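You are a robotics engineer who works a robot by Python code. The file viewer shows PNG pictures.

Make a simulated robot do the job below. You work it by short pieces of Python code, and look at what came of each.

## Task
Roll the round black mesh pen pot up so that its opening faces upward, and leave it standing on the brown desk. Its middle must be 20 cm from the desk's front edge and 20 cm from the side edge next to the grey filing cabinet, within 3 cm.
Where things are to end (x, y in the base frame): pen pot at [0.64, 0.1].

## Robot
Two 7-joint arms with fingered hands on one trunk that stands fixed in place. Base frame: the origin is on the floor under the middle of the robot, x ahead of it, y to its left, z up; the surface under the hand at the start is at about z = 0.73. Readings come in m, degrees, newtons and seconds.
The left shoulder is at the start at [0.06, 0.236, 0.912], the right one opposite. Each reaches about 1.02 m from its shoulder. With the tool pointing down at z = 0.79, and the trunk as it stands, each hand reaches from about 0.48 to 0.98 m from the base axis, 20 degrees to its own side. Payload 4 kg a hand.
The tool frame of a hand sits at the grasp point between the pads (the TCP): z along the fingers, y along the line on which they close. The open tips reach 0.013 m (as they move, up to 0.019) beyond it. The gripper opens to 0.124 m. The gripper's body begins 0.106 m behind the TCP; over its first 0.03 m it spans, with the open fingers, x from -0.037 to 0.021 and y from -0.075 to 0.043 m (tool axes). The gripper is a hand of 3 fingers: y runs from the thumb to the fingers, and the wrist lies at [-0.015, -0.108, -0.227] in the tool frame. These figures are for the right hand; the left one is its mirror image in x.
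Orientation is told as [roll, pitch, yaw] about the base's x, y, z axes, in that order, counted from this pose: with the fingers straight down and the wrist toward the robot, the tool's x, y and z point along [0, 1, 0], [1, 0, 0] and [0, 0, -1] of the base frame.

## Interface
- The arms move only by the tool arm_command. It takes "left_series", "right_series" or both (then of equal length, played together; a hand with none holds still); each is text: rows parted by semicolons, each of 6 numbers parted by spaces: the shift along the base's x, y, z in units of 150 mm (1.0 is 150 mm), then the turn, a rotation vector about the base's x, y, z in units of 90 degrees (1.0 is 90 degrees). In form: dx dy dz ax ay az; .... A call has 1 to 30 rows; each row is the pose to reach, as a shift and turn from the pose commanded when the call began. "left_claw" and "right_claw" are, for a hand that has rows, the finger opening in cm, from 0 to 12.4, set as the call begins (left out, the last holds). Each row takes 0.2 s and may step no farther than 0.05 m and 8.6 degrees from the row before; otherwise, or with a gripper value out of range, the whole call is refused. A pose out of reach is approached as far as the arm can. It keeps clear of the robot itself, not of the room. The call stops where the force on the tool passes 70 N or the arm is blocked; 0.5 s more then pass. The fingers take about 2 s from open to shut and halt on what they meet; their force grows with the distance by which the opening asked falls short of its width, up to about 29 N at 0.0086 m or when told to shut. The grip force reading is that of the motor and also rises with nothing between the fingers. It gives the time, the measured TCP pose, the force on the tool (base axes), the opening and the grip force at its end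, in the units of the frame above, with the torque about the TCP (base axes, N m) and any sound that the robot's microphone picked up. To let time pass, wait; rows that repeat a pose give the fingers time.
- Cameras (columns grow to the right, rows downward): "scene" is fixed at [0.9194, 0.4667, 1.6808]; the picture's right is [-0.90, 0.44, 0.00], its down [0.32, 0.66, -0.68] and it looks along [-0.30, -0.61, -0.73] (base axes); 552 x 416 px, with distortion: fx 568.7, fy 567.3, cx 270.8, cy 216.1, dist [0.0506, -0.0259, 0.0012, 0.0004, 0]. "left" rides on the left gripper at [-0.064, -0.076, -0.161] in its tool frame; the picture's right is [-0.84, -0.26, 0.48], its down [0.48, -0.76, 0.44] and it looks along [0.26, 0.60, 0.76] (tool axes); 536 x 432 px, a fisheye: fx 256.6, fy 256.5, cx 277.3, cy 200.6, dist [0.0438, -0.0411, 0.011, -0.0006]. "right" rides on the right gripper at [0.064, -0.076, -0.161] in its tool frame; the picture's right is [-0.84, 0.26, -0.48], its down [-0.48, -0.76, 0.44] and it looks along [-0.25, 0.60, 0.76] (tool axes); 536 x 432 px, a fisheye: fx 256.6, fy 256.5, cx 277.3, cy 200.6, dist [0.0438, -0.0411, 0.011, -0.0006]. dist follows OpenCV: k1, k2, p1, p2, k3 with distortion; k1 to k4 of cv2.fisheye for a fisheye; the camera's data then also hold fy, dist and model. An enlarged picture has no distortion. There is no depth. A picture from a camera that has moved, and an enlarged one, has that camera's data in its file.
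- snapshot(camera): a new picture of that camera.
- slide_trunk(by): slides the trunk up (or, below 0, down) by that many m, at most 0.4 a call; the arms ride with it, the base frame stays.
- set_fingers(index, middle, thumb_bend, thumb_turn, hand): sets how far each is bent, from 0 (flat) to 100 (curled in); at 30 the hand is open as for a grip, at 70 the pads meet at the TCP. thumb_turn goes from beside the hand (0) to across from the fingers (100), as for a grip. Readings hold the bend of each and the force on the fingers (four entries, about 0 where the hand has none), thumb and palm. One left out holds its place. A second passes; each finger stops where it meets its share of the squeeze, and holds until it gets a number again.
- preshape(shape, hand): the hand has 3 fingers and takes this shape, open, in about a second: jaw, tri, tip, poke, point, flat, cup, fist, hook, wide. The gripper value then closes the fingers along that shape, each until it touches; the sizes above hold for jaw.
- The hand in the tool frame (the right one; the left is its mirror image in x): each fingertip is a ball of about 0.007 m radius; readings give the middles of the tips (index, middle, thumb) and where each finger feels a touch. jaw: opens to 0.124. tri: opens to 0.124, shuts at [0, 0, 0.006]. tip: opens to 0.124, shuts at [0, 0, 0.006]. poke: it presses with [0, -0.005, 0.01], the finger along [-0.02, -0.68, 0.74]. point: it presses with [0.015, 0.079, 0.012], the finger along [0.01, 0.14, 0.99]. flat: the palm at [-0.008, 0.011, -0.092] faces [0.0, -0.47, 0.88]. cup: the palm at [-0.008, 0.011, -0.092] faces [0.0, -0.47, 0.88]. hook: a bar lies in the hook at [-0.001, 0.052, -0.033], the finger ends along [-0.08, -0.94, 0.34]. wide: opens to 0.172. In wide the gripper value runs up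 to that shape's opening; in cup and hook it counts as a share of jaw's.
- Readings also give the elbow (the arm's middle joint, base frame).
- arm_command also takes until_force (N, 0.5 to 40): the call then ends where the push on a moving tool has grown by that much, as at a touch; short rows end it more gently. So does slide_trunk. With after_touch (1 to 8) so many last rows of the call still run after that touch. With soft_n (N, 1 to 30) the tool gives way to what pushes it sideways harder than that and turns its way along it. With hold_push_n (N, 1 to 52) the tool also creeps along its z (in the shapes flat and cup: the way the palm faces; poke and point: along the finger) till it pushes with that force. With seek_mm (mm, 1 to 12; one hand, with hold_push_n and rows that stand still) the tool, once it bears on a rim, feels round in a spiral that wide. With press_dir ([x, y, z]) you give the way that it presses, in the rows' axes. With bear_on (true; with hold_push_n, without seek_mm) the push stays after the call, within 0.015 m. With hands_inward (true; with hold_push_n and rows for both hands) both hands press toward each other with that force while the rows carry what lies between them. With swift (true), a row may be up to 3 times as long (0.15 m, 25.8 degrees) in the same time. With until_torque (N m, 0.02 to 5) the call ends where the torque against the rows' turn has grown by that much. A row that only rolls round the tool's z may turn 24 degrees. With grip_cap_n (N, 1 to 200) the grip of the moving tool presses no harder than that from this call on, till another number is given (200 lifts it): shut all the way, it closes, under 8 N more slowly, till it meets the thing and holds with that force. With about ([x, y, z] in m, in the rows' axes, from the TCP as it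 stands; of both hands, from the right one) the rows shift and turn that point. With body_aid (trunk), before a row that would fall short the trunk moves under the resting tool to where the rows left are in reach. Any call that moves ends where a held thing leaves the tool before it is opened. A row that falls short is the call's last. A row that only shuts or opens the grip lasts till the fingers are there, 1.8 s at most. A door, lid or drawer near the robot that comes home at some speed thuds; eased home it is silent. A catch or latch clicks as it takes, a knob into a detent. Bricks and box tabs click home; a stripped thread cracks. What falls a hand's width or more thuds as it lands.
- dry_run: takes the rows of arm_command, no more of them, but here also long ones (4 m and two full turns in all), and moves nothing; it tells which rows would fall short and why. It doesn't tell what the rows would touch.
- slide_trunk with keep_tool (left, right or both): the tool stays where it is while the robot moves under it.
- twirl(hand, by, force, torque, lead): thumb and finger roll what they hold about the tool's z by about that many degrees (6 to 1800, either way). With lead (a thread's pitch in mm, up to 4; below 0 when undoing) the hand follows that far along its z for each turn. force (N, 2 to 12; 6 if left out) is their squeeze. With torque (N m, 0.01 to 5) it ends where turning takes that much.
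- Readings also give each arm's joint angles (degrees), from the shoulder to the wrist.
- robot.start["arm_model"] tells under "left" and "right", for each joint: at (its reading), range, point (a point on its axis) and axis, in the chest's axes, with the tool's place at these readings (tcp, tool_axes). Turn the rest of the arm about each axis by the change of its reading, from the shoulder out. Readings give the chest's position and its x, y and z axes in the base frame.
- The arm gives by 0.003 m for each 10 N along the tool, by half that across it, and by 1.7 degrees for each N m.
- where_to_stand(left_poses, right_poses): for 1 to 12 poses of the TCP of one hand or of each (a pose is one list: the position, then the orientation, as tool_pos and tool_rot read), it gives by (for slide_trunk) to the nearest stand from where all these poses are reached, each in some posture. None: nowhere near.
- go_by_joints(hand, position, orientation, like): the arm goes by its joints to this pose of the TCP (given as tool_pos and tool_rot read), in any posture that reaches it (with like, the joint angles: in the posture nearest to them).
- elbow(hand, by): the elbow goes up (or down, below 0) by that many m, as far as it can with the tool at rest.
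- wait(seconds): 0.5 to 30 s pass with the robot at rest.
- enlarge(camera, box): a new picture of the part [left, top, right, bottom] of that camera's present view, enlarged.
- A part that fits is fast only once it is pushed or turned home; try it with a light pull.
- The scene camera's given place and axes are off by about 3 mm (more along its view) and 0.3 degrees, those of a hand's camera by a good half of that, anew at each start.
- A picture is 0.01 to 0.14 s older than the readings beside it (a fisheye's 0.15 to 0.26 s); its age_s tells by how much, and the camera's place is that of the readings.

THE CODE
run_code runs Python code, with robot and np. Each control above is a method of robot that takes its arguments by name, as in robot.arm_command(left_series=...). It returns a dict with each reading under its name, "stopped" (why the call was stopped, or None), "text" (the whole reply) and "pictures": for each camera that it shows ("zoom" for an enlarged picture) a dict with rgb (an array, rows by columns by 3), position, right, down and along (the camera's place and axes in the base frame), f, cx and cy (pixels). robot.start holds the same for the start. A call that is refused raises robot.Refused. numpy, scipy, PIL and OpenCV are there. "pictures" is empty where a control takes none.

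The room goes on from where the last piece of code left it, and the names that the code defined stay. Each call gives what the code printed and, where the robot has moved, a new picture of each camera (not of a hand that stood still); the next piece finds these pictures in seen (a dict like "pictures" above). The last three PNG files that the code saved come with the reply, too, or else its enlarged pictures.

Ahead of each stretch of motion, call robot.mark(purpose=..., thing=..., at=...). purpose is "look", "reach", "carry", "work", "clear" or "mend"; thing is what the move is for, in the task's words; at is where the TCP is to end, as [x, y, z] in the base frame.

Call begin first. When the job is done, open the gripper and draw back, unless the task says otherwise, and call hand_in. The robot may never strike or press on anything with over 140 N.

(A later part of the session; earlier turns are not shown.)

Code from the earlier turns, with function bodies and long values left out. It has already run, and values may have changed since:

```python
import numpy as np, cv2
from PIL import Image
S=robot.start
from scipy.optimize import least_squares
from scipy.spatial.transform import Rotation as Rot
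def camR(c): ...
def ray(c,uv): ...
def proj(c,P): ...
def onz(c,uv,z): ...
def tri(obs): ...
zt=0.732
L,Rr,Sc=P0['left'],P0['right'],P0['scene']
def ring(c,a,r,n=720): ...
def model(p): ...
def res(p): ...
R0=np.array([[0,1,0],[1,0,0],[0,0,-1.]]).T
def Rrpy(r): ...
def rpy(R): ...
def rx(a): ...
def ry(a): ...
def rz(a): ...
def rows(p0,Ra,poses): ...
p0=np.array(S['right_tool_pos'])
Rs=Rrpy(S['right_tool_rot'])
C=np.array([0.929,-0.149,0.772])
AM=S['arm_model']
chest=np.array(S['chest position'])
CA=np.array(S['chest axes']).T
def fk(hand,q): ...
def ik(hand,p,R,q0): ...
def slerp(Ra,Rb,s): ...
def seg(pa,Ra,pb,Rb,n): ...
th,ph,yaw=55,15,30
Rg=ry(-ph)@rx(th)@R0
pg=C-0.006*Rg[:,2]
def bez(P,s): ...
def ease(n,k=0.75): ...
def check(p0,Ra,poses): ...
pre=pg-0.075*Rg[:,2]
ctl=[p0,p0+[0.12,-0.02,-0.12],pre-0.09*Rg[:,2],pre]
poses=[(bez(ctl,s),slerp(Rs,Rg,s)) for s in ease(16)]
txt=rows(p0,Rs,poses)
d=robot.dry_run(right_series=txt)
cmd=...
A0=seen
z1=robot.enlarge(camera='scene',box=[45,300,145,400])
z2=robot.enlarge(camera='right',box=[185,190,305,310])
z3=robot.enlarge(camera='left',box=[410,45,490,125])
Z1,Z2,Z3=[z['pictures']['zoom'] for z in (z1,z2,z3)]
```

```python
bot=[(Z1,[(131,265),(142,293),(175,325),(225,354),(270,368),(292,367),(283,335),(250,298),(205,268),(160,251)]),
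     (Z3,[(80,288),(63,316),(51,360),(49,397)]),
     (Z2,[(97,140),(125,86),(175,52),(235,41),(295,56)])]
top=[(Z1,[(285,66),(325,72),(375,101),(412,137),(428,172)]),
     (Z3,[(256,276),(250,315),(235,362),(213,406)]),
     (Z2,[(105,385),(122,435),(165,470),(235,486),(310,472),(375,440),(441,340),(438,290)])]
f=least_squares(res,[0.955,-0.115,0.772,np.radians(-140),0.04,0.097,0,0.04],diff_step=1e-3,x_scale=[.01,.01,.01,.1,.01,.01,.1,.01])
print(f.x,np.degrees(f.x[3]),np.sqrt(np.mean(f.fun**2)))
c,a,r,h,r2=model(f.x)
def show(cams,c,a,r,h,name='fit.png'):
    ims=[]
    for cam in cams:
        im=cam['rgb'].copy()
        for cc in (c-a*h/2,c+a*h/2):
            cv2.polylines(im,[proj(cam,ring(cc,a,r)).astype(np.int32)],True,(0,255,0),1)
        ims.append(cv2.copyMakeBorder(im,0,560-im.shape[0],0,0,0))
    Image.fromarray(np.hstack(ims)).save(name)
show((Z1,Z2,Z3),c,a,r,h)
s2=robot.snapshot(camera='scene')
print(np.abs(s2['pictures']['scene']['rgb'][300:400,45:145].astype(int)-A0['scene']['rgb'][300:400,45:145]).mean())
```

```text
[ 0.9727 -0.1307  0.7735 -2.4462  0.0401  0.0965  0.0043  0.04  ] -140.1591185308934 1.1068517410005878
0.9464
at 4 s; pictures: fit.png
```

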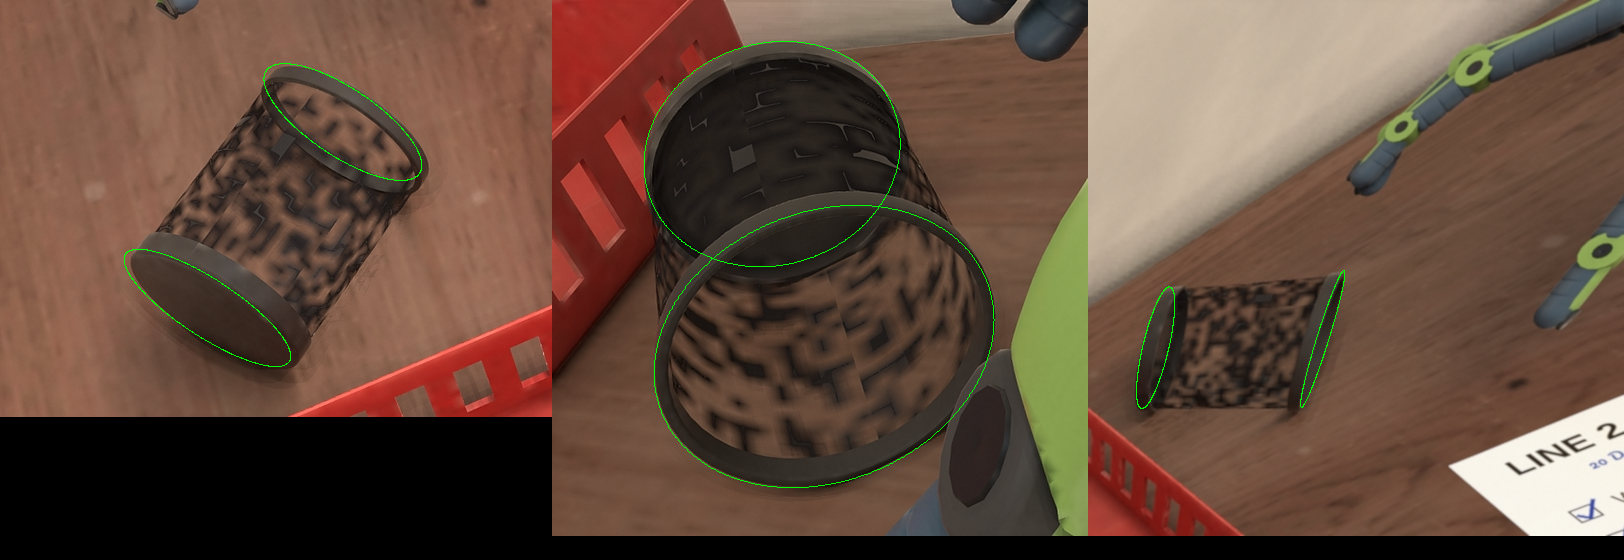

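```python
C=np.array([0.9727,-0.1307,0.773]); gy=-50.2
th=55; ph=3
Rg=rz(gy)@ry(-ph)@rx(th)@R0; pg=C-0.006*Rg[:,2]
pc,Rc=cmd
ctl=[pc,pg-0.105*Rg[:,2],pg-0.07*Rg[:,2],pg]
n=13; ss=ease(n)
def sm(t): t=np.clip(t,0,1); return t*t*(3-2*t)
tt=np.linspace(0,1,n+1)[1:]
rot_s=np.clip(tt/0.77,0,1); rot_s=0.6*sm(rot_s)+0.4*rot_s
poses=[(bez(ctl,s),slerp(Rc,Rg,u)) for s,u in zip(ss,rot_s)]
print(check(pc,Rc,poses))
ax=np.array([np.cos(np.radians(gy-90)),np.sin(np.radians(gy-90)),0])
def dpot(P,C=C,ax=ax):
    d=P-C; l=d@ax; rr=np.linalg.norm(d-np.outer(l,ax),axis=1)
    return np.hypot(np.maximum(np.abs(l)-0.049,0),np.maximum(rr-0.04,0))
thumb=np.array([[0,-0.069,0.002],[0,-0.068,-0.03],[0,-0.06,-0.05],[0,-0.04,-0.08]]); fing=np.array([[-0.009,0.069,0.005],[-0.009,0.078,-0.02],[-0.009,0.078,-0.05],[-0.009,0.05,-0.09]])
q=np.array(r['right_joint angles']) if isinstance(r,dict) else np.array([27.0, 68.1, 39.5, 46.2, 21.9, 34.9, -34.4])
for p,R in poses:
    q,e=ik('right',p,R,q); T=p+thumb@R.T; F=p+fing@R.T
    print(p,round(dpot(T).min(),3),round(dpot(F).min(),3),T[0],np.round(q),round(e,1))
txt=rows(pc,Rc,poses)
print(robot.dry_run(right_series=txt)['text'])
for yaw in (15,30):
    Re=rz(yaw)@rx(th-90)@R0; pe=np.array([0.64,0.1,0.781])-0.006*Re[:,2]
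    mid=((pg+pe)/2+[0,0,0.12],slerp(Rg,Re,.5))
    print(np.degrees(Rot.from_matrix(Re@Rg.T).magnitude()),robot.dry_run(right_series=rows(pc,Rc,[(pg,Rg),(pg+[-0.02,0,0.08],Rg),mid,(pe+[0,0,0.06],Re),(pe,Re),(pe+[-0.04,0,0.11],Re)]))['text'])
zz=robot.enlarge(camera='scene',box=[40,170,190,320])
```

```text
(np.float64(0.014521233467456885), np.float64(6.630678833894191))
[ 0.9155 -0.2126  0.8186] 0.095 0.051 [ 0.8491 -0.2076  0.8004] [ 27.  67.  40.  49.  23.  31. -34.] 0.0
[ 0.9136 -0.2081  0.8211] 0.09 0.051 [ 0.8475 -0.198   0.8041] [ 29.  65.  41.  56.  24.  23. -33.] 0.0
[ 0.9121 -0.2023  0.8233] 0.084 0.05 [ 0.8469 -0.1859  0.8078] [ 30.  62.  42.  63.  26.  13. -32.] 0.0
[ 0.9118 -0.1956  0.8245] 0.076 0.049 [ 0.8483 -0.1722  0.8107] [ 30.  60.  42.  69.  28.   4. -30.] 0.0
[ 0.9134 -0.1883  0.8239] 0.067 0.047 [ 0.8526 -0.1578  0.812 ] [ 29.  59.  43.  74.  30.  -6. -28.] 0.0
[ 0.9171 -0.1807  0.8212] 0.057 0.044 [ 0.8599 -0.1434  0.8112] [ 27.  59.  42.  76.  33. -15. -26.] 0.0
[ 0.923  -0.1729  0.8164] 0.046 0.04 [ 0.8698 -0.1296  0.8082] [ 25.  59.  41.  77.  36. -23. -24.] 0.0
[ 0.9307 -0.1648  0.8099] 0.037 0.036 [ 0.8817 -0.1167  0.8032] [ 22.  60.  40.  77.  39. -29. -23.] 0.0
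[ 0.9396 -0.1569  0.8021] 0.034 0.032 [ 0.8942 -0.1052  0.7966] [ 19.  62.  39.  74.  42. -34. -23.] 0.0
[ 0.9489 -0.1492  0.794 ] 0.032 0.03 [ 0.9061 -0.0953  0.7892] [ 17.  64.  39.  72.  44. -37. -23.] 0.0
[ 0.9576 -0.1424  0.7864] 0.03 0.029 [ 0.9148 -0.0885  0.7816] [ 16.  66.  39.  69.  44. -36. -24.] 0.0
[ 0.9645 -0.137   0.7802] 0.029 0.029 [ 0.9217 -0.0831  0.7755] [ 15.  67.  38.  66.  44. -36. -25.] 0.0
[ 0.9688 -0.1337  0.7764] 0.028 0.029 [ 0.926  -0.0798  0.7717] [ 14.  68.  38.  65.  45. -35. -25.] 0.0
every row is in reach
right fingertips at the last pose, as now bent (base frame): [[1.017, -0.182, 0.784], [1.01, -0.189, 0.77], [0.924, -0.081, 0.772]]
105.47433369035917 every row is in reach
right fingertips at the last pose, as now bent (base frame): [[0.663, 0.124, 0.888], [0.666, 0.111, 0.898], [0.531, 0.083, 0.895]]
112.90633195732703 every row is in reach
right fingertips at the last pose, as now bent (base frame): [[0.654, 0.14, 0.888], [0.661, 0.128, 0.898], [0.537, 0.067, 0.895]]
at 4 s; pictures: scene, 024_zoom.png
```

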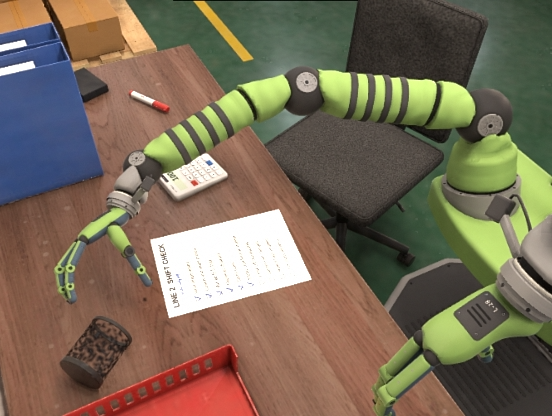

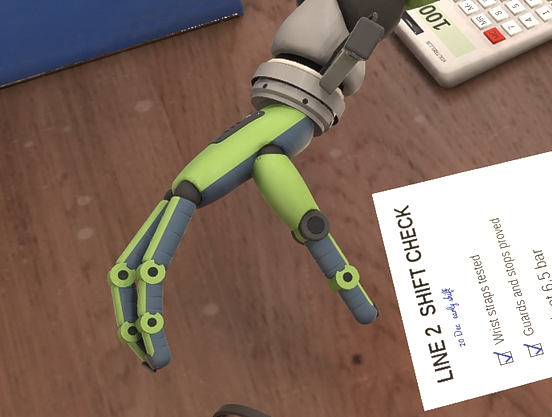

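```python
robot.mark(purpose='reach',thing='round black mesh pen pot',at=pg.tolist())
r=robot.arm_command(right_series=txt); cmd=(pg,Rg)
def brief(r):
    print('stopped',r['stopped'],'t',r['t'])
    print('\n'.join(l for l in r['text'].split('\n') if not l.startswith(('left_','chest','trunk','t:'))))
brief(r); print(pg,rpy(Rg))
z1=robot.enlarge(camera='scene',box=[40,290,160,410])
z2=robot.enlarge(camera='right',box=[170,130,410,370])
z3=robot.enlarge(camera='left',box=[410,45,490,125])
Z1,Z2,Z3=[z['pictures']['zoom'] for z in (z1,z2,z3)]
show((Z1,Z2,Z3),C,ax,0.04,0.097)
```

```text
stopped None t 7.4
right_tool_pos: [0.9666, -0.1344, 0.777]
right_tool_rot: [54.7, -2.9, -50.4]
right_force: [-0.2, 1.0, 0.7]
right_ft_torque: [-0.04, -0.03, 0.0]
right_gripper_width: 0.1236
right_gripper_force: 0.1
right_shape: jaw
right_bend: [30.0, 30.0, 30.0, 98.0]
right_finger forces: [0.0, 0.0, 0.0, 0.0, 0.0, 0.1]
right_fingertips: [[0.008, 0.0686, 0.0053], [-0.0093, 0.0687, 0.0047], [-0.0012, -0.0687, 0.0023]]
right_joint angles: [14.2, 67.0, 37.2, 66.6, 44.8, -35.9, -24.3]
right_elbow: [0.4311, -0.3472, 1.008]
right joints allow a turn about the tool's z of: [70.0, -60.0]
[ 0.9688 -0.1337  0.7764] [ 55.   -3.  -50.2]
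at 7 s; pictures: scene, right, fit.png
```

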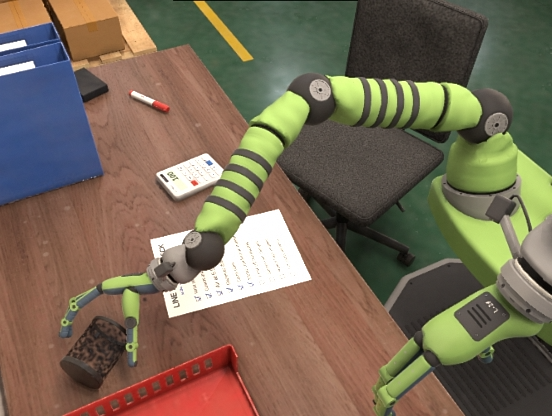

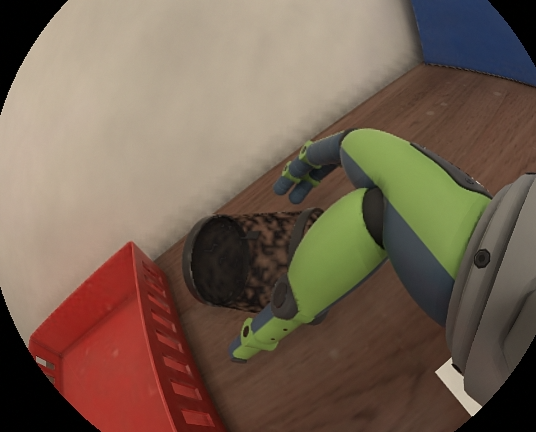

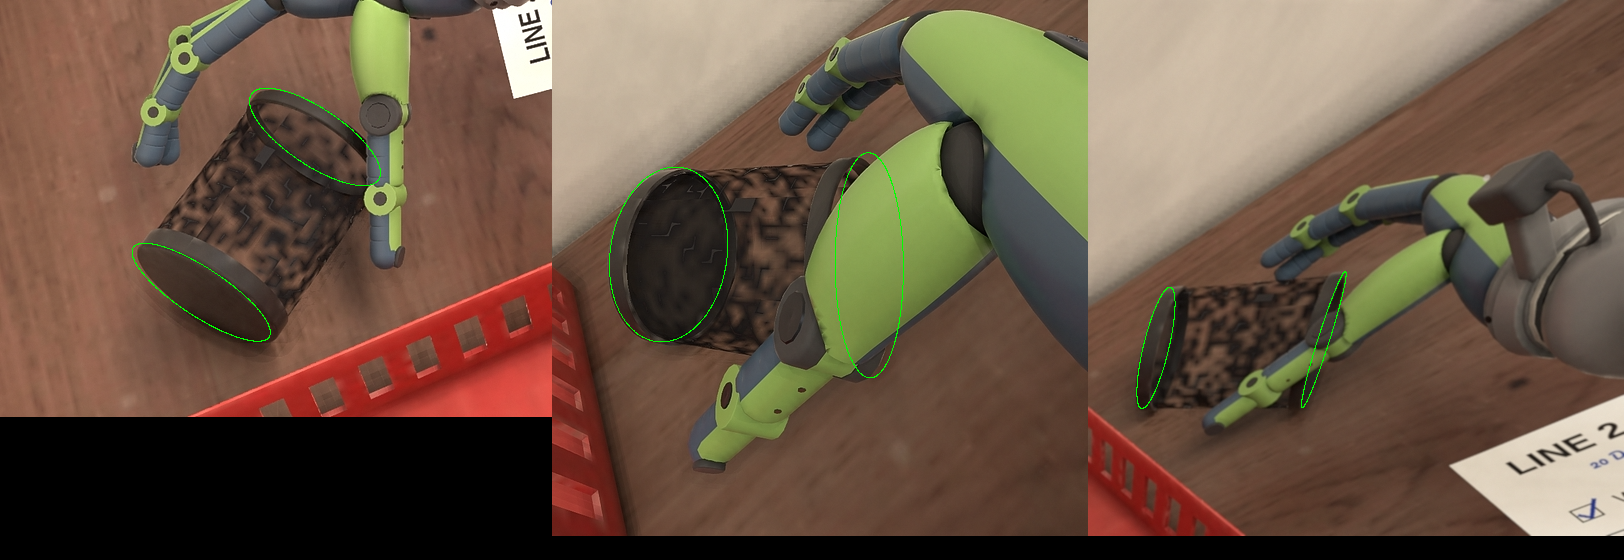

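```python
pg2=pg+0.002*Rg[:,2]
robot.mark(purpose='reach',thing='round black mesh pen pot',at=pg2.tolist())
r=robot.arm_command(right_series=rows(pg,Rg,[(pg2,Rg)]*6),right_claw=5.0,grip_cap_n=10); cmd=(pg2,Rg)
brief(r)
z1=robot.enlarge(camera='scene',box=[40,290,160,410])
z2=robot.enlarge(camera='right',box=[170,130,410,370])
z3=robot.enlarge(camera='left',box=[410,45,490,125])
Z1,Z2,Z3=[z['pictures']['zoom'] for z in (z1,z2,z3)]
show((Z1,Z2,Z3),C,ax,0.04,0.097)
```

```text
stopped None t 9.2
right_tool_pos: [0.9685, -0.1335, 0.7768]
right_tool_rot: [54.8, -2.9, -50.4]
right_force: [0.8, -0.7, 2.4]
right_mean force: [-0.28, 0.11, 0.86]
right_ft_torque: [0.0, -0.05, -0.05]
right_gripper_width: 0.0818
right_gripper_force: 9.9
right_shape: jaw
right_bend: [47.0, 47.0, 40.0, 99.0]
right_finger forces: [5.5, 4.6, 0.1, 0.0, 9.5, 0.1]
right_fingertips: [[0.0083, 0.0419, 0.0045], [-0.0086, 0.0437, 0.0048], [-0.0002, -0.0509, 0.0072]]
right_touch: [[0.0079, 0.0379, 0.0067], [-0.0089, 0.0382, 0.0041], [-0.0011, -0.0349, -0.0168]]
right_joint angles: [14.0, 67.3, 37.2, 66.1, 44.9, -35.9, -24.3]
right_elbow: [0.4325, -0.343, 1.004]
right joints allow a turn about the tool's z of: [70.0, -60.0]
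at 9 s; pictures: scene, right, fit.png
```

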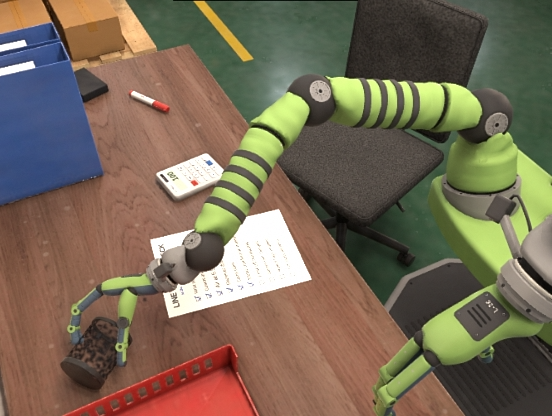

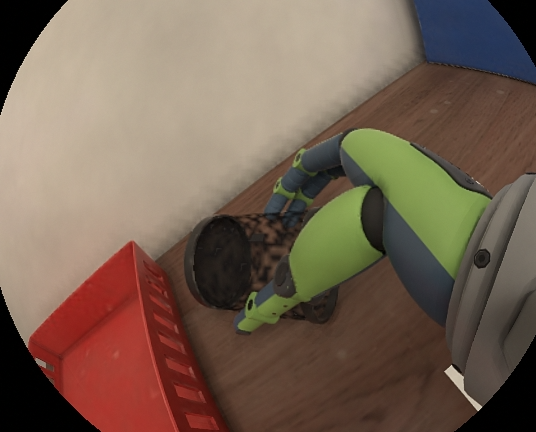

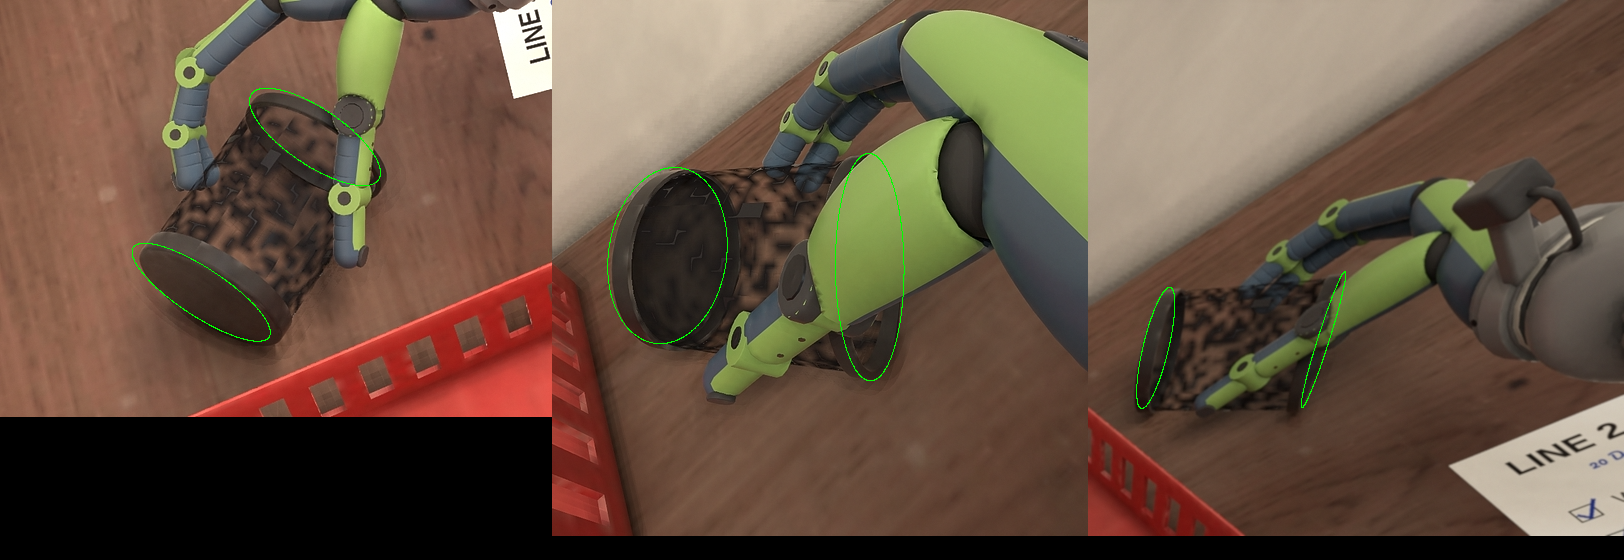

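```python
pc,Rc=cmd
c_t=np.array([0.0,-0.001,0.006]); a_t=Rc.T@ax   # pot centre and axis in the tool frame
print(a_t)
def upright(a_t,yaw):
    Re=rz(yaw)@rx(-35)@R0; v=Re@a_t; w=np.cross(v,[0,0,1]); s=np.linalg.norm(w)
    return Rot.from_rotvec(w/max(s,1e-9)*np.arcsin(s)).as_matrix()@Re
Re=upright(a_t,25)
Rl=slerp(Rc,Re,0.06); pl=pc+[-0.018,0.003,0.06]
poses=[(bez([pc,pc+[0,0,0.03],pl],s),slerp(Rc,Rl,s*s)) for s in ease(5)]
print(check(pc,Rc,poses))
robot.mark(purpose='carry',thing='round black mesh pen pot',at=pl.tolist())
r=robot.arm_command(right_series=rows(pc,Rc,poses)); cmd=(pl,Rl); brief(r)
z1=robot.enlarge(camera='scene',box=[35,280,165,410])
z2=robot.enlarge(camera='right',box=[170,130,410,370])
z3=robot.enlarge(camera='left',box=[415,35,505,125])
Z1,Z2,Z3=[z['pictures']['zoom'] for z in (z1,z2,z3)]
pm,Rm=np.array(r['right_tool_pos']),Rrpy(r['right_tool_rot'])
show((Z1,Z2,Z3),pm+Rm@c_t,Rm@a_t,0.04,0.097)
```

```text
[-0.5736  0.     -0.8192]
(np.float64(0.017058108687659265), np.float64(2.355549470562038))
stopped None t 10.8
right_tool_pos: [0.9491, -0.1299, 0.8349]
right_tool_rot: [50.0, -6.2, -46.7]
right_force: [0.2, 0.1, -1.6]
right_ft_torque: [0.02, 0.04, 0.0]
right_gripper_width: 0.0784
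right_gripper_force: 9.7
right_shape: jaw
right_bend: [52.0, 46.0, 42.0, 100.0]
right_finger forces: [1.5, 6.4, 0.2, 0.1, 7.8, 0.0]
right_fingertips: [[0.0065, 0.0349, 0.0043], [-0.0089, 0.0436, 0.0058], [-0.0014, -0.0485, 0.0056]]
right_touch: [[0.0034, 0.0298, 0.0042], [-0.0097, 0.0391, 0.0053], [-0.001, -0.0283, -0.0161]]
right_joint angles: [11.9, 59.5, 35.2, 70.0, 55.2, -35.6, -35.5]
right_elbow: [0.4146, -0.3441, 1.0584]
right joints allow a turn about the tool's z of: [70.0, -120.0]
at 11 s; pictures: scene, right, fit.png
```

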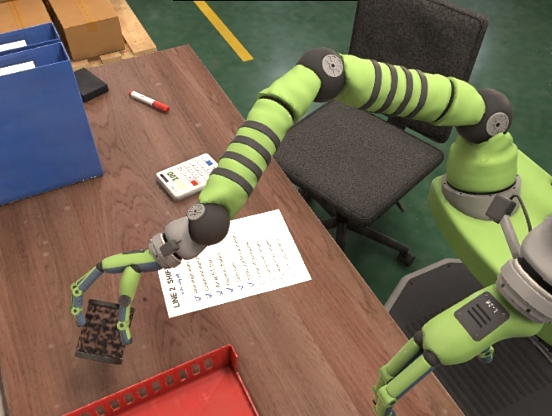

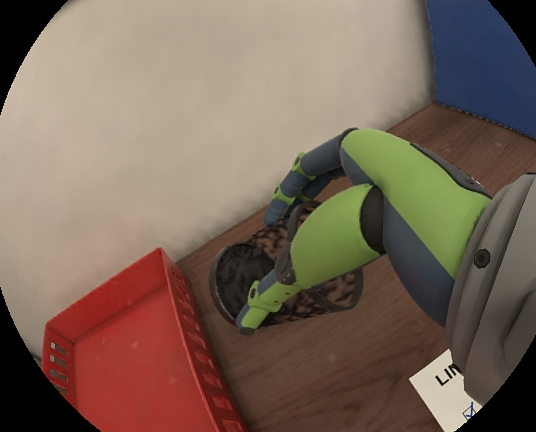

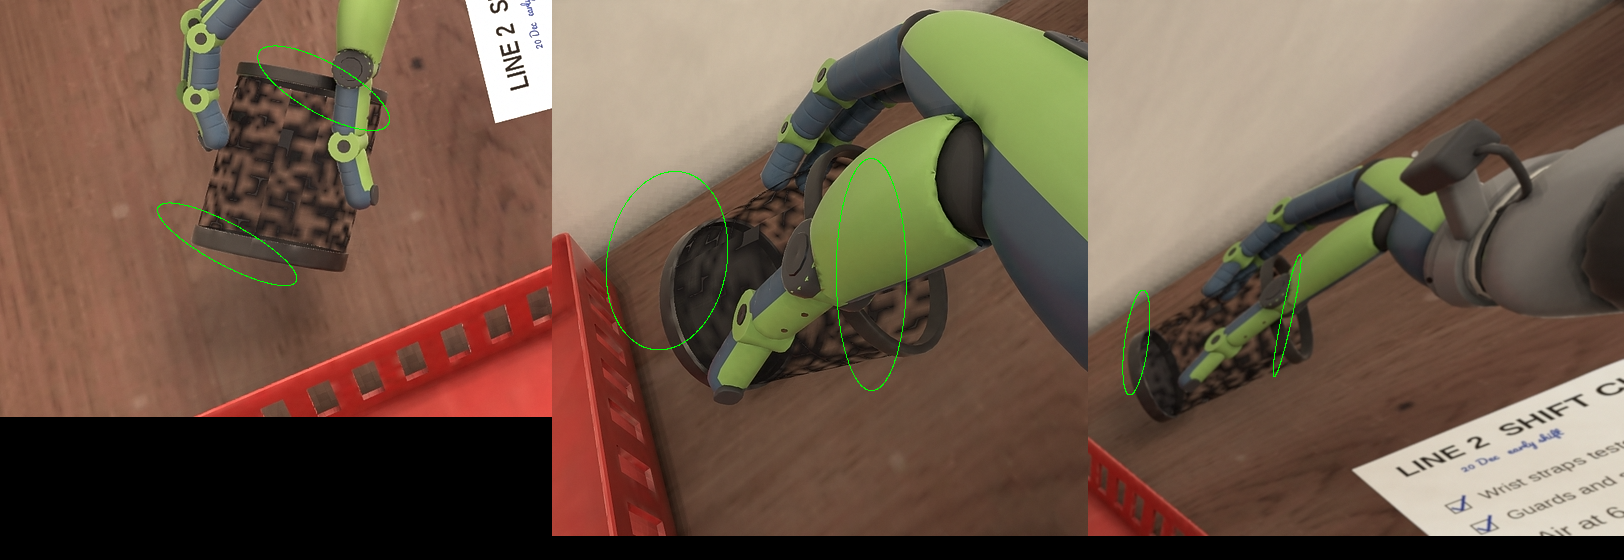

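```python
z1=robot.enlarge(camera='scene',box=[60,285,150,375])
z2=robot.enlarge(camera='right',box=[195,175,375,355])
z3=robot.enlarge(camera='left',box=[415,75,475,135])
Z1,Z2,Z3=[z['pictures']['zoom'] for z in (z1,z2,z3)]
```

```text
at 11 s; pictures: 041_zoom.png, 042_zoom.png, 043_zoom.png
```

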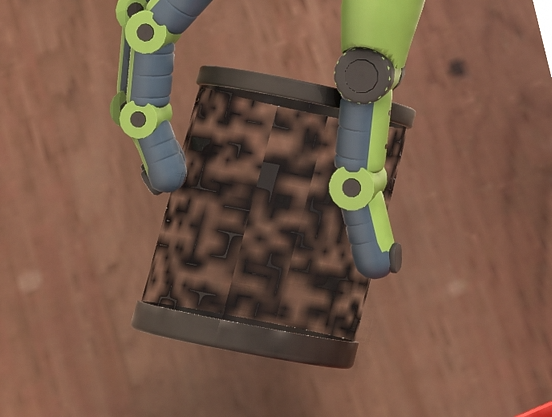

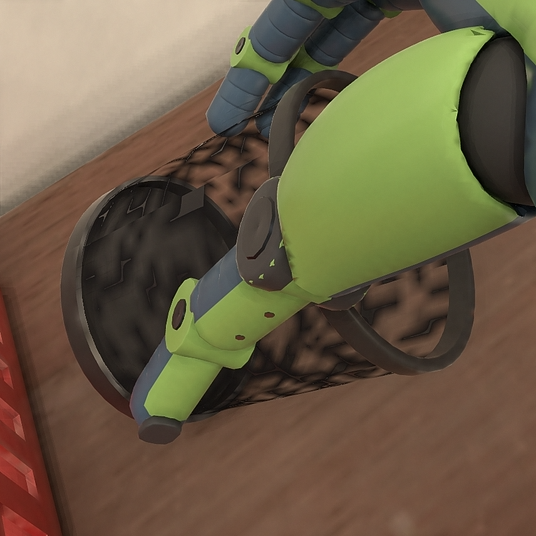

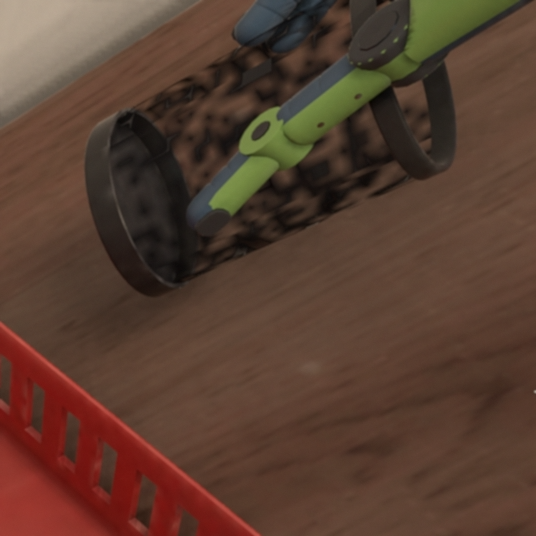

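```python
def ring(c,a,r,n=720):
    a=a/np.linalg.norm(a); u=np.cross(a,[0.3,0.9,0.1] if abs(a[2])>0.8 else [0,0,1.]); u/=np.linalg.norm(u); v=np.cross(u,a); t=np.linspace(0,2*np.pi,n)
    return c+r*(np.outer(np.cos(t),u)+np.outer(np.sin(t),v))
def fitpot(bot,top,c0,a0):
    u=np.cross(a0,[0.3,0.9,0.1] if abs(a0[2])>0.8 else [0,0,1.]); u/=np.linalg.norm(u); v=np.cross(u,a0)
    def un(p):
        a=a0+p[3]*u+p[4]*v; return c0+p[:3]*0.05,a/np.linalg.norm(a)
    def rs(p):
        c,a=un(p); out=[]
        for cc,obs in((c-a*0.0485,bot),(c+a*0.0485,top)):
            for cam,pts in obs:
                q=proj(cam,ring(cc,a,0.04,500)); A,B=q[:-1],q[1:]; D=B-A; dist=np.linalg.norm(cc-cam['position'])
                for w in pts:
                    t=np.clip(((w-A)*D).sum(1)/(D*D).sum(1),0,1)
                    out.append(np.min(np.linalg.norm(A+D*t[:,None]-w,axis=1))/cam['f']*np.sqrt(dist)*1000)
        return np.array(out)
    f=least_squares(rs,np.zeros(5),loss='soft_l1'); return (*un(f.x),np.sqrt(np.mean(f.fun**2)))
bot=[(Z1,[(133,327),(180,344),(240,356),(300,365),(352,367)]),
     (Z3,[(88,140),(85,180),(97,230),(120,272),(150,295)]),
     (Z2,[(100,199),(72,235),(61,285),(70,342),(98,392)])]
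top=[(Z1,[(200,66),(260,71),(330,86),(416,109)]),
     (Z3,[(448,70),(455,110),(455,145)]),
     (Z2,[(471,255),(475,295),(467,342),(445,369)])]
a0=np.array([-0.4,-0.7,0.6]); a0/=np.linalg.norm(a0)
c,a,e=fitpot(bot,top,pm+[0.005,0.005,-0.015],a0)
print(c,a,e)
c_t=Rm.T@(c-pm); a_t=Rm.T@a; print('tool',c_t,a_t)
for nm in ('right_touch','right_fingertips'):
    for t in np.array(r[nm]):
        d=t-c_t; l=d@a_t; rad=d-l*a_t; print(nm,t,'axial',round(l,4),'r',round(np.linalg.norm(rad),4),rad/np.linalg.norm(rad))
show((Z1,Z2,Z3),c,a,0.04,0.097)
```

```text
[ 0.9506 -0.1357  0.8125] [-0.5594 -0.6947  0.4521] 2.0524041990889677
tool [-0.0193  0.0028  0.0125] [-0.2337  0.1701 -0.9573]
right_touch [0.0034 0.0298 0.0042] axial 0.0072 r 0.0355 [ 0.6868  0.7259 -0.0387]
right_touch [-0.0097  0.0391  0.0053] axial 0.0108 r 0.0367 [0.3309 0.9397 0.0862]
right_touch [-0.001  -0.0283 -0.0161] axial 0.0178 r 0.0424 [ 0.5295 -0.8035 -0.272 ]
right_fingertips [0.0065 0.0349 0.0043] axial 0.0073 r 0.0414 [ 0.6649  0.7463 -0.0297]
right_fingertips [-0.0089  0.0436  0.0058] axial 0.0109 r 0.0412 [0.3144 0.9449 0.0911]
right_fingertips [-0.0014 -0.0485  0.0056] axial -0.0063 r 0.0544 [ 0.3023 -0.9231 -0.2378]
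at 11 s; pictures: fit.png
```

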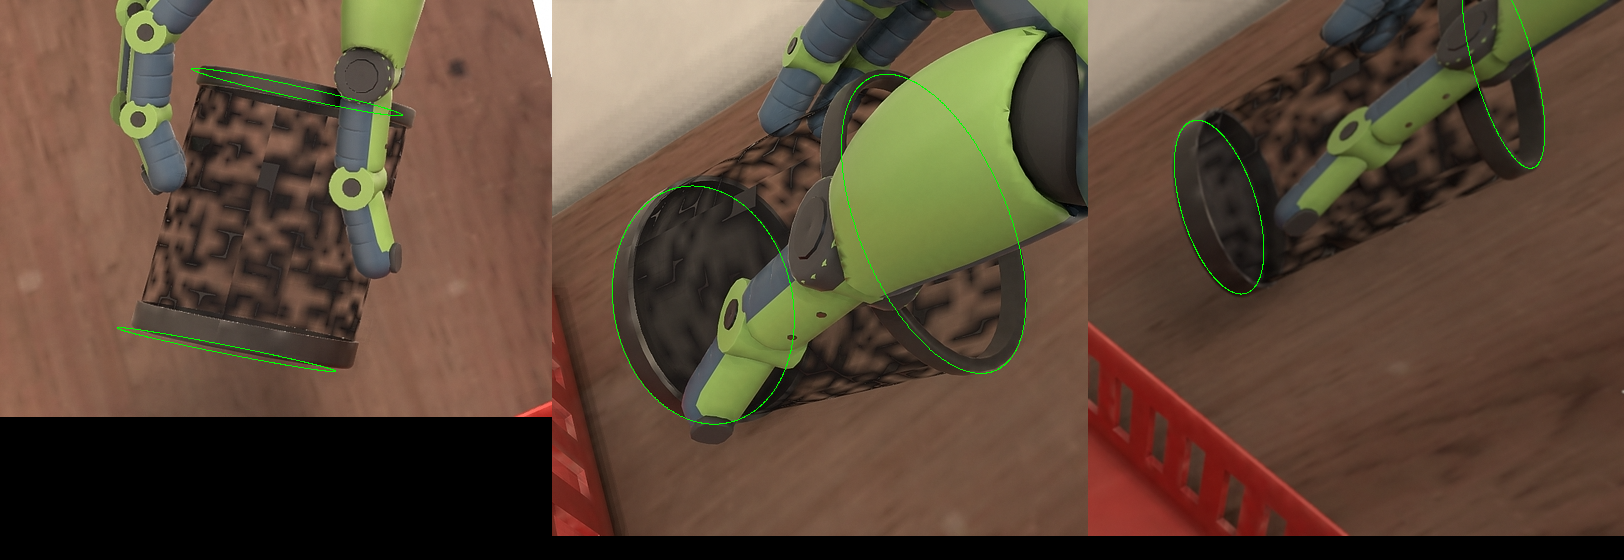

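```python
pc,Rc=cmd
off=pm-pc   # measured minus commanded
def uprightR(R,a_t,dyaw):
    v=R@a_t; w=np.cross(v,[0,0,1]); s=np.linalg.norm(w)
    return rz(dyaw)@Rot.from_rotvec(w/max(s,1e-9)*np.arctan2(s,v[2])).as_matrix()@R
def low(a): return 0.0485*abs(a[2])+0.04*np.sqrt(max(0,1-a[2]**2))
R1=uprightR(Rc,a_t,15); print(rpy(R1))
c0=pc+Rc@c_t; gap0=c0[2]-low(Rc@a_t)-zt; print(c0,gap0)
poses=[]
for s in ease(13):
    R=slerp(Rc,R1,s); cc=c0+(np.array([0.865,-0.12,0])-c0)*s
    cc[2]=zt+low(R@a_t)+gap0+(0.014-gap0)*min(1,s*2.5)
    cc[2]=max(cc[2],zt+0.0485+0.02)
    poses.append((cc-R@c_t,R))
print(check(pc,Rc,poses))
q=np.array(r['right_joint angles'])
for p,R in poses:
    q,e=ik('right',p,R,q); cc=p+R@c_t
    print(p,cc,round(cc[2]-low(R@a_t)-zt,3),p+R@[0,-0.0485,0.006],np.round(q),round(e,1))
txt=rows(pc,Rc,poses); print(robot.dry_run(right_series=txt)['text'])
```

```text
[-13.7191  -9.7942 -21.5119]
[ 0.9537 -0.1354  0.8129] 0.023404017095867036
(np.float64(0.009963426047856272), np.float64(6.859170612219498))
[ 0.9496 -0.1285  0.8352] [ 0.9509 -0.1349  0.813 ] 0.023 [ 0.9196 -0.0912  0.8256] [ 11.  60.  35.  68.  58. -35. -40.] 0.0
[ 0.9454 -0.1266  0.8349] [ 0.9461 -0.1341  0.813 ] 0.021 [ 0.9146 -0.0902  0.8243] [ 10.  60.  34.  68.  62. -36. -46.] 0.0
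[ 0.9397 -0.124   0.8341] [ 0.9396 -0.1329  0.8127] 0.02 [ 0.9078 -0.0889  0.8223] [  9.  59.  34.  67.  67. -38. -53.] 0.0
[ 0.9328 -0.1209  0.8323] [ 0.9319 -0.1316  0.8118] 0.018 [ 0.8996 -0.0875  0.8193] [  7.  59.  33.  66.  72. -41. -62.] 0.0
[ 0.925  -0.1175  0.8295] [ 0.9232 -0.1301  0.8101] 0.015 [ 0.8903 -0.0861  0.8154] [  5.  60.  33.  64.  75. -45. -70.] 0.0
[ 0.9166 -0.114   0.8266] [ 0.914  -0.1285  0.8087] 0.014 [ 0.8803 -0.0849  0.8116] [  3.  61.  33.  62.  79. -49. -78.] 0.0
[ 0.9079 -0.1106  0.8239] [ 0.9047 -0.1269  0.8077] 0.014 [ 0.87   -0.084   0.8084] [  1.  61.  33.  60.  81. -53. -86.] 0.0
[ 0.8992 -0.1074  0.8202] [ 0.8955 -0.1253  0.8059] 0.014 [ 0.8597 -0.0833  0.8045] [ -1.  63.  32.  57.  82. -57. -92.] 0.0
[ 0.8909 -0.1046  0.8158] [ 0.8868 -0.1238  0.8035] 0.014 [ 0.85   -0.0828  0.8003] [ -3.  64.  32.  55.  83. -61. -98.] 0.0
[ 0.8833 -0.1022  0.8113] [ 0.8791 -0.1224  0.8008] 0.014 [ 0.8413 -0.0826  0.796 ] [  -5.   65.   31.   53.   84.  -64. -103.] 0.0
[ 0.8769 -0.1004  0.8094] [ 0.8727 -0.1213  0.8005] 0.016 [ 0.8339 -0.0825  0.7947] [  -7.   67.   30.   51.   84.  -67. -107.] 0.0
[ 0.8721 -0.0991  0.8082] [ 0.8678 -0.1205  0.8005] 0.019 [ 0.8284 -0.0825  0.7939] [  -8.   68.   30.   50.   84.  -69. -110.] 0.0
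[ 0.8692 -0.0983  0.8075] [ 0.865  -0.12    0.8005] 0.02 [ 0.8252 -0.0825  0.7935] [  -8.   68.   29.   49.   84.  -70. -112.] 0.0
every row is in reach
right fingertips at the last pose, as now bent (base frame): [[0.902, -0.107, 0.809], [0.904, -0.125, 0.812], [0.822, -0.084, 0.794]]
at 11 s; pictures: scene
```

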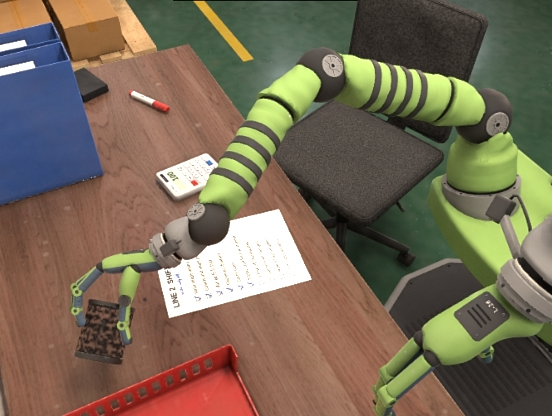

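```python
q1=q.copy(); p1,_=poses[-1]; c1=p1+R1@c_t
for dy in (0,20,40):
    R2=rz(dy)@R1; ctl=[c1,[0.72,-0.125,0.80],[0.64,-0.10,0.80],[0.64,0.1,0.80]]
    P2=[(bez(ctl,s)-slerp(R1,R2,s)@c_t,slerp(R1,R2,s)) for s in ease(12)]
    q=q1.copy()
    for i,(p,R) in enumerate(P2):
        q,e=ik('right',p,R,q)
        if i%3==2:
            pts=fk('right',q)[2]; print(dy,p,np.round(q),round(e,1),pts[3],pts[5],p+R@[0.064,-0.076,-0.161])
    print(robot.dry_run(right_series=rows(pc,Rc,poses+P2))['text'])
```

```text
0 [ 0.7974 -0.0973  0.8072] [ -6.  57.  29.  73.  83. -72. -98.] 0.0 [ 0.4091 -0.2493  1.1047] [ 0.6777 -0.0079  1.0095] [0.7422 0.0324 0.9335]
0 [ 0.7023 -0.0652  0.807 ] [ -7.  50.  31.  92.  84. -77. -85.] 0.0 [ 0.381  -0.2578  1.1482] [0.5826 0.0241 1.0093] [0.6471 0.0645 0.9333]
0 [0.6519 0.03   0.807 ] [-16.  55.  32.  90.  87. -84. -79.] 0.0 [ 0.3833 -0.1961  1.1427] [0.5321 0.1193 1.0092] [0.5967 0.1596 0.9332]
0 [0.6442 0.1217 0.807 ] [-25.  63.  33.  77.  88. -89. -81.] 0.0 [ 0.3852 -0.1199  1.1122] [0.5244 0.211  1.0092] [0.589  0.2513 0.9332]
every row is in reach
right fingertips at the last pose, as now bent (base frame): [[0.677, 0.113, 0.808], [0.679, 0.095, 0.811], [0.597, 0.136, 0.794]]
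20 [ 0.7961 -0.097   0.8072] [ -4.  56.  30.  75.  82. -69. -99.] 0.0 [ 0.4058 -0.2585  1.1097] [ 0.671  -0.0154  1.0095] [0.7328 0.0289 0.9335]
20 [ 0.6985 -0.0648  0.807 ] [ -4.  47.  32.  97.  80. -69. -89.] 0.0 [ 0.3708 -0.2794  1.1587] [0.5651 0.0024 1.0093] [0.6216 0.0533 0.9333]
20 [0.6456 0.0303 0.807 ] [-12.  50.  35. 100.  80. -73. -85.] 0.0 [ 0.3726 -0.2325  1.1602] [0.5055 0.0821 1.0092] [0.556  0.1391 0.9332]
20 [0.6366 0.1218 0.807 ] [-20.  57.  35.  90.  81. -76. -88.] 0.0 [ 0.3822 -0.1678  1.1375] [0.4934 0.1648 1.0092] [0.5403 0.2248 0.9332]
every row is in reach
right fingertips at the last pose, as now bent (base frame): [[0.67, 0.126, 0.808], [0.678, 0.11, 0.811], [0.587, 0.12, 0.794]]
40 [ 0.7947 -0.0969  0.8072] [  -3.   55.   30.   78.   81.  -67. -101.] 0.0 [ 0.4025 -0.2676  1.1143] [ 0.6647 -0.0233  1.0095] [0.7237 0.0248 0.9335]
40 [ 0.6947 -0.0651  0.807 ] [ -1.  44.  34. 102.  76. -62. -93.] 0.0 [ 0.3602 -0.3013  1.1669] [ 0.5516 -0.0221  1.0093] [0.5984 0.0379 0.9333]
40 [0.6395 0.0288 0.807 ] [ -6.  46.  37. 107.  74. -61. -93.] 0.0 [ 0.3607 -0.2709  1.1723] [0.4904 0.039  1.0092] [0.5228 0.1078 0.9332]
40 [0.6293 0.1193 0.807 ] [-13.  52.  38. 100.  74. -61. -97.] 0.0 [ 0.3774 -0.218   1.1534] [0.4801 0.1108 1.0092] [0.5037 0.1831 0.9332]
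every row is in reach
right fingertips at the last pose, as now bent (base frame): [[0.659, 0.135, 0.808], [0.672, 0.123, 0.811], [0.583, 0.101, 0.794]]
at 11 s; pictures: scene
```

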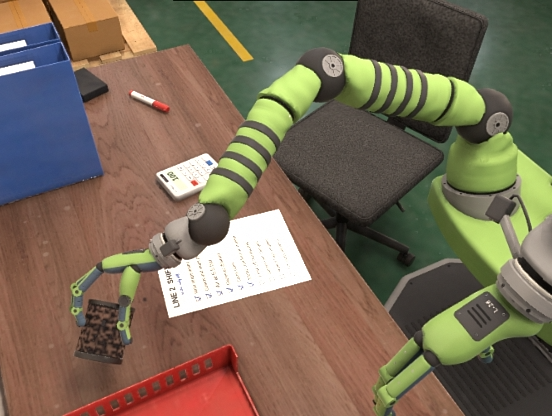

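```python
robot.mark(purpose='work',thing='round black mesh pen pot',at=p1.tolist())
r=robot.arm_command(right_series=txt); cmd=(p1,R1); brief(r)
pm,Rm=np.array(r['right_tool_pos']),Rrpy(r['right_tool_rot'])
def boxat(cam,P,hw):
    u=proj(cam,P)[0]; H,W=cam['rgb'].shape[:2]
    x=int(np.clip(u[0],hw,W-hw)); y=int(np.clip(u[1],hw,H-hw)); return [x-hw,y-hw,x+hw,y+hw]
cc=pm+Rm@c_t
z1=robot.enlarge(camera='scene',box=boxat(Sc,cc,50))
z2=robot.enlarge(camera='right',box=[195,175,375,355])
z3=robot.enlarge(camera='left',box=boxat(L,cc,38))
Z1,Z2,Z3=[z['pictures']['zoom'] for z in (z1,z2,z3)]
```

```text
stopped None t 13.9
right_tool_pos: [0.8669, -0.099, 0.8091]
right_tool_rot: [-14.1, -10.0, -21.6]
right_force: [-0.3, -0.3, -1.5]
right_ft_torque: [0.02, -0.03, -0.02]
right_gripper_width: 0.0789
right_gripper_force: 10.2
right_shape: jaw
right_bend: [52.0, 46.0, 42.0, 99.0]
right_finger forces: [2.5, 7.7, 0.0, 0.0, 10.0, 0.0]
right_fingertips: [[0.0072, 0.0349, 0.0041], [-0.0096, 0.0443, 0.0048], [-0.0001, -0.0477, 0.0061]]
right_touch: [[0.0048, 0.0304, 0.0038], [-0.0093, 0.0388, 0.0055], [0.0004, -0.0269, -0.0157]]
right_joint angles: [-8.7, 66.7, 27.9, 50.9, 85.0, -70.1, -111.1]
right_elbow: [0.4312, -0.2085, 1.055]
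right joints allow a turn about the tool's z of: [30.0, -50.0]
at 14 s; pictures: scene, right, 051_zoom.png, 052_zoom.png, 053_zoom.png
```

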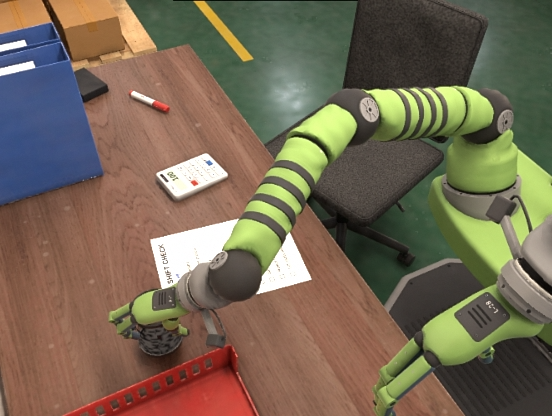

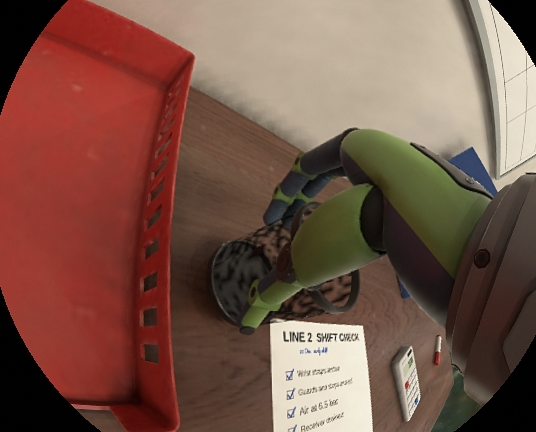

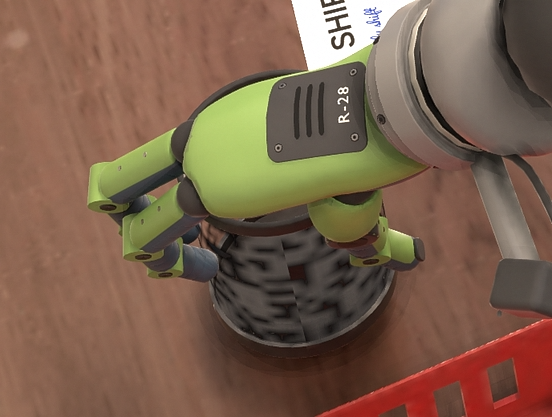

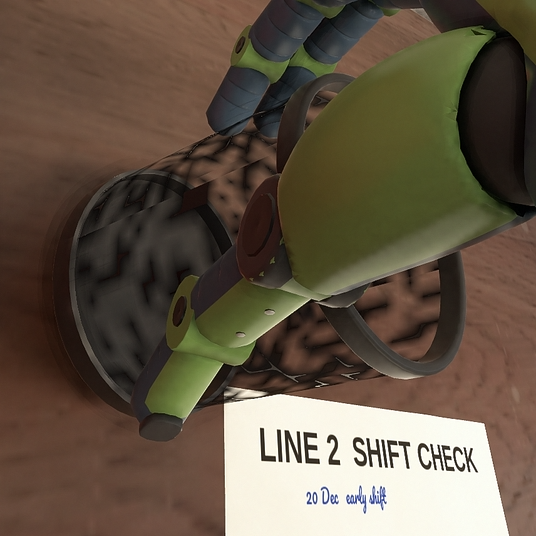

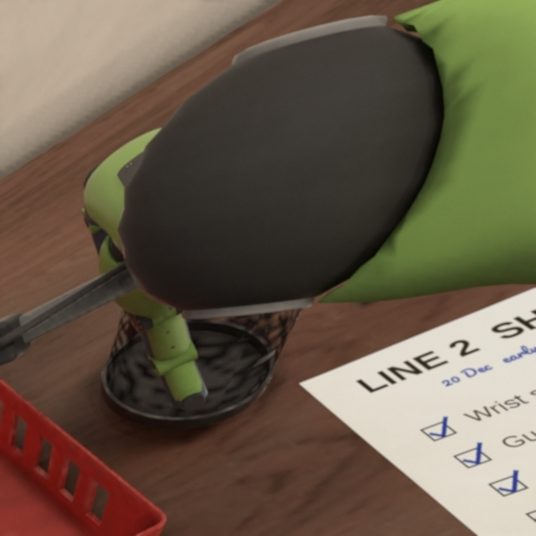

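```python
bot=[(Z1,[(212,325),(235,345),(275,358),(320,354),(360,337)]),
     (Z3,[(101,385),(112,410),(150,425),(200,424),(245,407)]),
     (Z2,[(88,200),(63,238),(54,290),(64,345),(92,390)])]
top=[(Z1,[(195,107),(225,84),(270,70)]),
     (Z2,[(462,260),(465,300),(458,345),(435,373)])]
c,a,e=fitpot(bot,top,pm+Rm@c_t,Rm@a_t)
print(c,a,e,'gap',c[2]-low(a)-zt)
c_t2=Rm.T@(c-pm); a_t2=Rm.T@a; print('tool',c_t2,a_t2)
show((Z1,Z2,Z3),c,a,0.04,0.097)
pc,Rc=cmd
R2=uprightR(Rc,a_t2,35); c1=pc+Rc@c_t2
ctl=[c1,[0.71,-0.135,0.80],[0.635,-0.11,0.80],[0.641,0.099,0.794]]
poses=[(bez(ctl,s)-slerp(Rc,R2,s)@c_t2,slerp(Rc,R2,s)) for s in ease(17)]
print(check(pc,Rc,poses))
def dtray(P): return np.hypot(np.maximum(0.755-P[0],0),np.maximum(-0.03-P[1],0))
for p,R in poses:
    cc=p+R@c_t2; print(cc,round(dtray(cc)-0.04,3),round(dtray(p+R@[0.007,0.045,0.0])-0.01,3),round(dtray(p+R@[0,-0.048,0.006])-0.01,3))
txt=rows(pc,Rc,poses); print(robot.dry_run(right_series=txt)['text'])
```

```text
[ 0.8621 -0.1197  0.7999] [-0.0302 -0.0354  0.9989] 1.6332301279719006 gap 0.01762334071809235
tool [-0.0181  0.0016  0.0144] [-0.283   0.1586 -0.9459]
(np.float64(0.028649067291652185), np.float64(2.838076746406896))
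[ 0.8543 -0.12    0.7983] 0.05 0.069 0.044
[ 0.8384 -0.1213  0.7984] 0.051 0.069 0.046
[ 0.8181 -0.1225  0.7987] 0.053 0.069 0.049
[ 0.795  -0.1229  0.7989] 0.053 0.067 0.051
[ 0.7705 -0.1218  0.7991] 0.052 0.064 0.057
[ 0.7461 -0.1183  0.7992] 0.049 0.059 0.07
[ 0.723  -0.1117  0.7992] 0.048 0.05 0.086
[ 0.702  -0.1012  0.7991] 0.049 0.038 0.101
[ 0.6839 -0.0865  0.7989] 0.051 0.031 0.115
[ 0.6691 -0.0673  0.7985] 0.054 0.035 0.127
[ 0.6578 -0.0441  0.7979] 0.058 0.047 0.138
[ 0.6497 -0.0177  0.7972] 0.065 0.057 0.146
[0.6446 0.0105 0.7965] 0.07 0.063 0.152
[0.6418 0.0386 0.7957] 0.073 0.067 0.155
[0.6408 0.0644 0.795 ] 0.074 0.069 0.157
[0.6407 0.0854 0.7944] 0.074 0.07 0.157
[0.641 0.099 0.794] 0.074 0.07 0.157
every row is in reach
right fingertips at the last pose, as now bent (base frame): [[0.664, 0.133, 0.802], [0.676, 0.119, 0.808], [0.586, 0.105, 0.79]]
at 14 s; pictures: scene, fit.png
```

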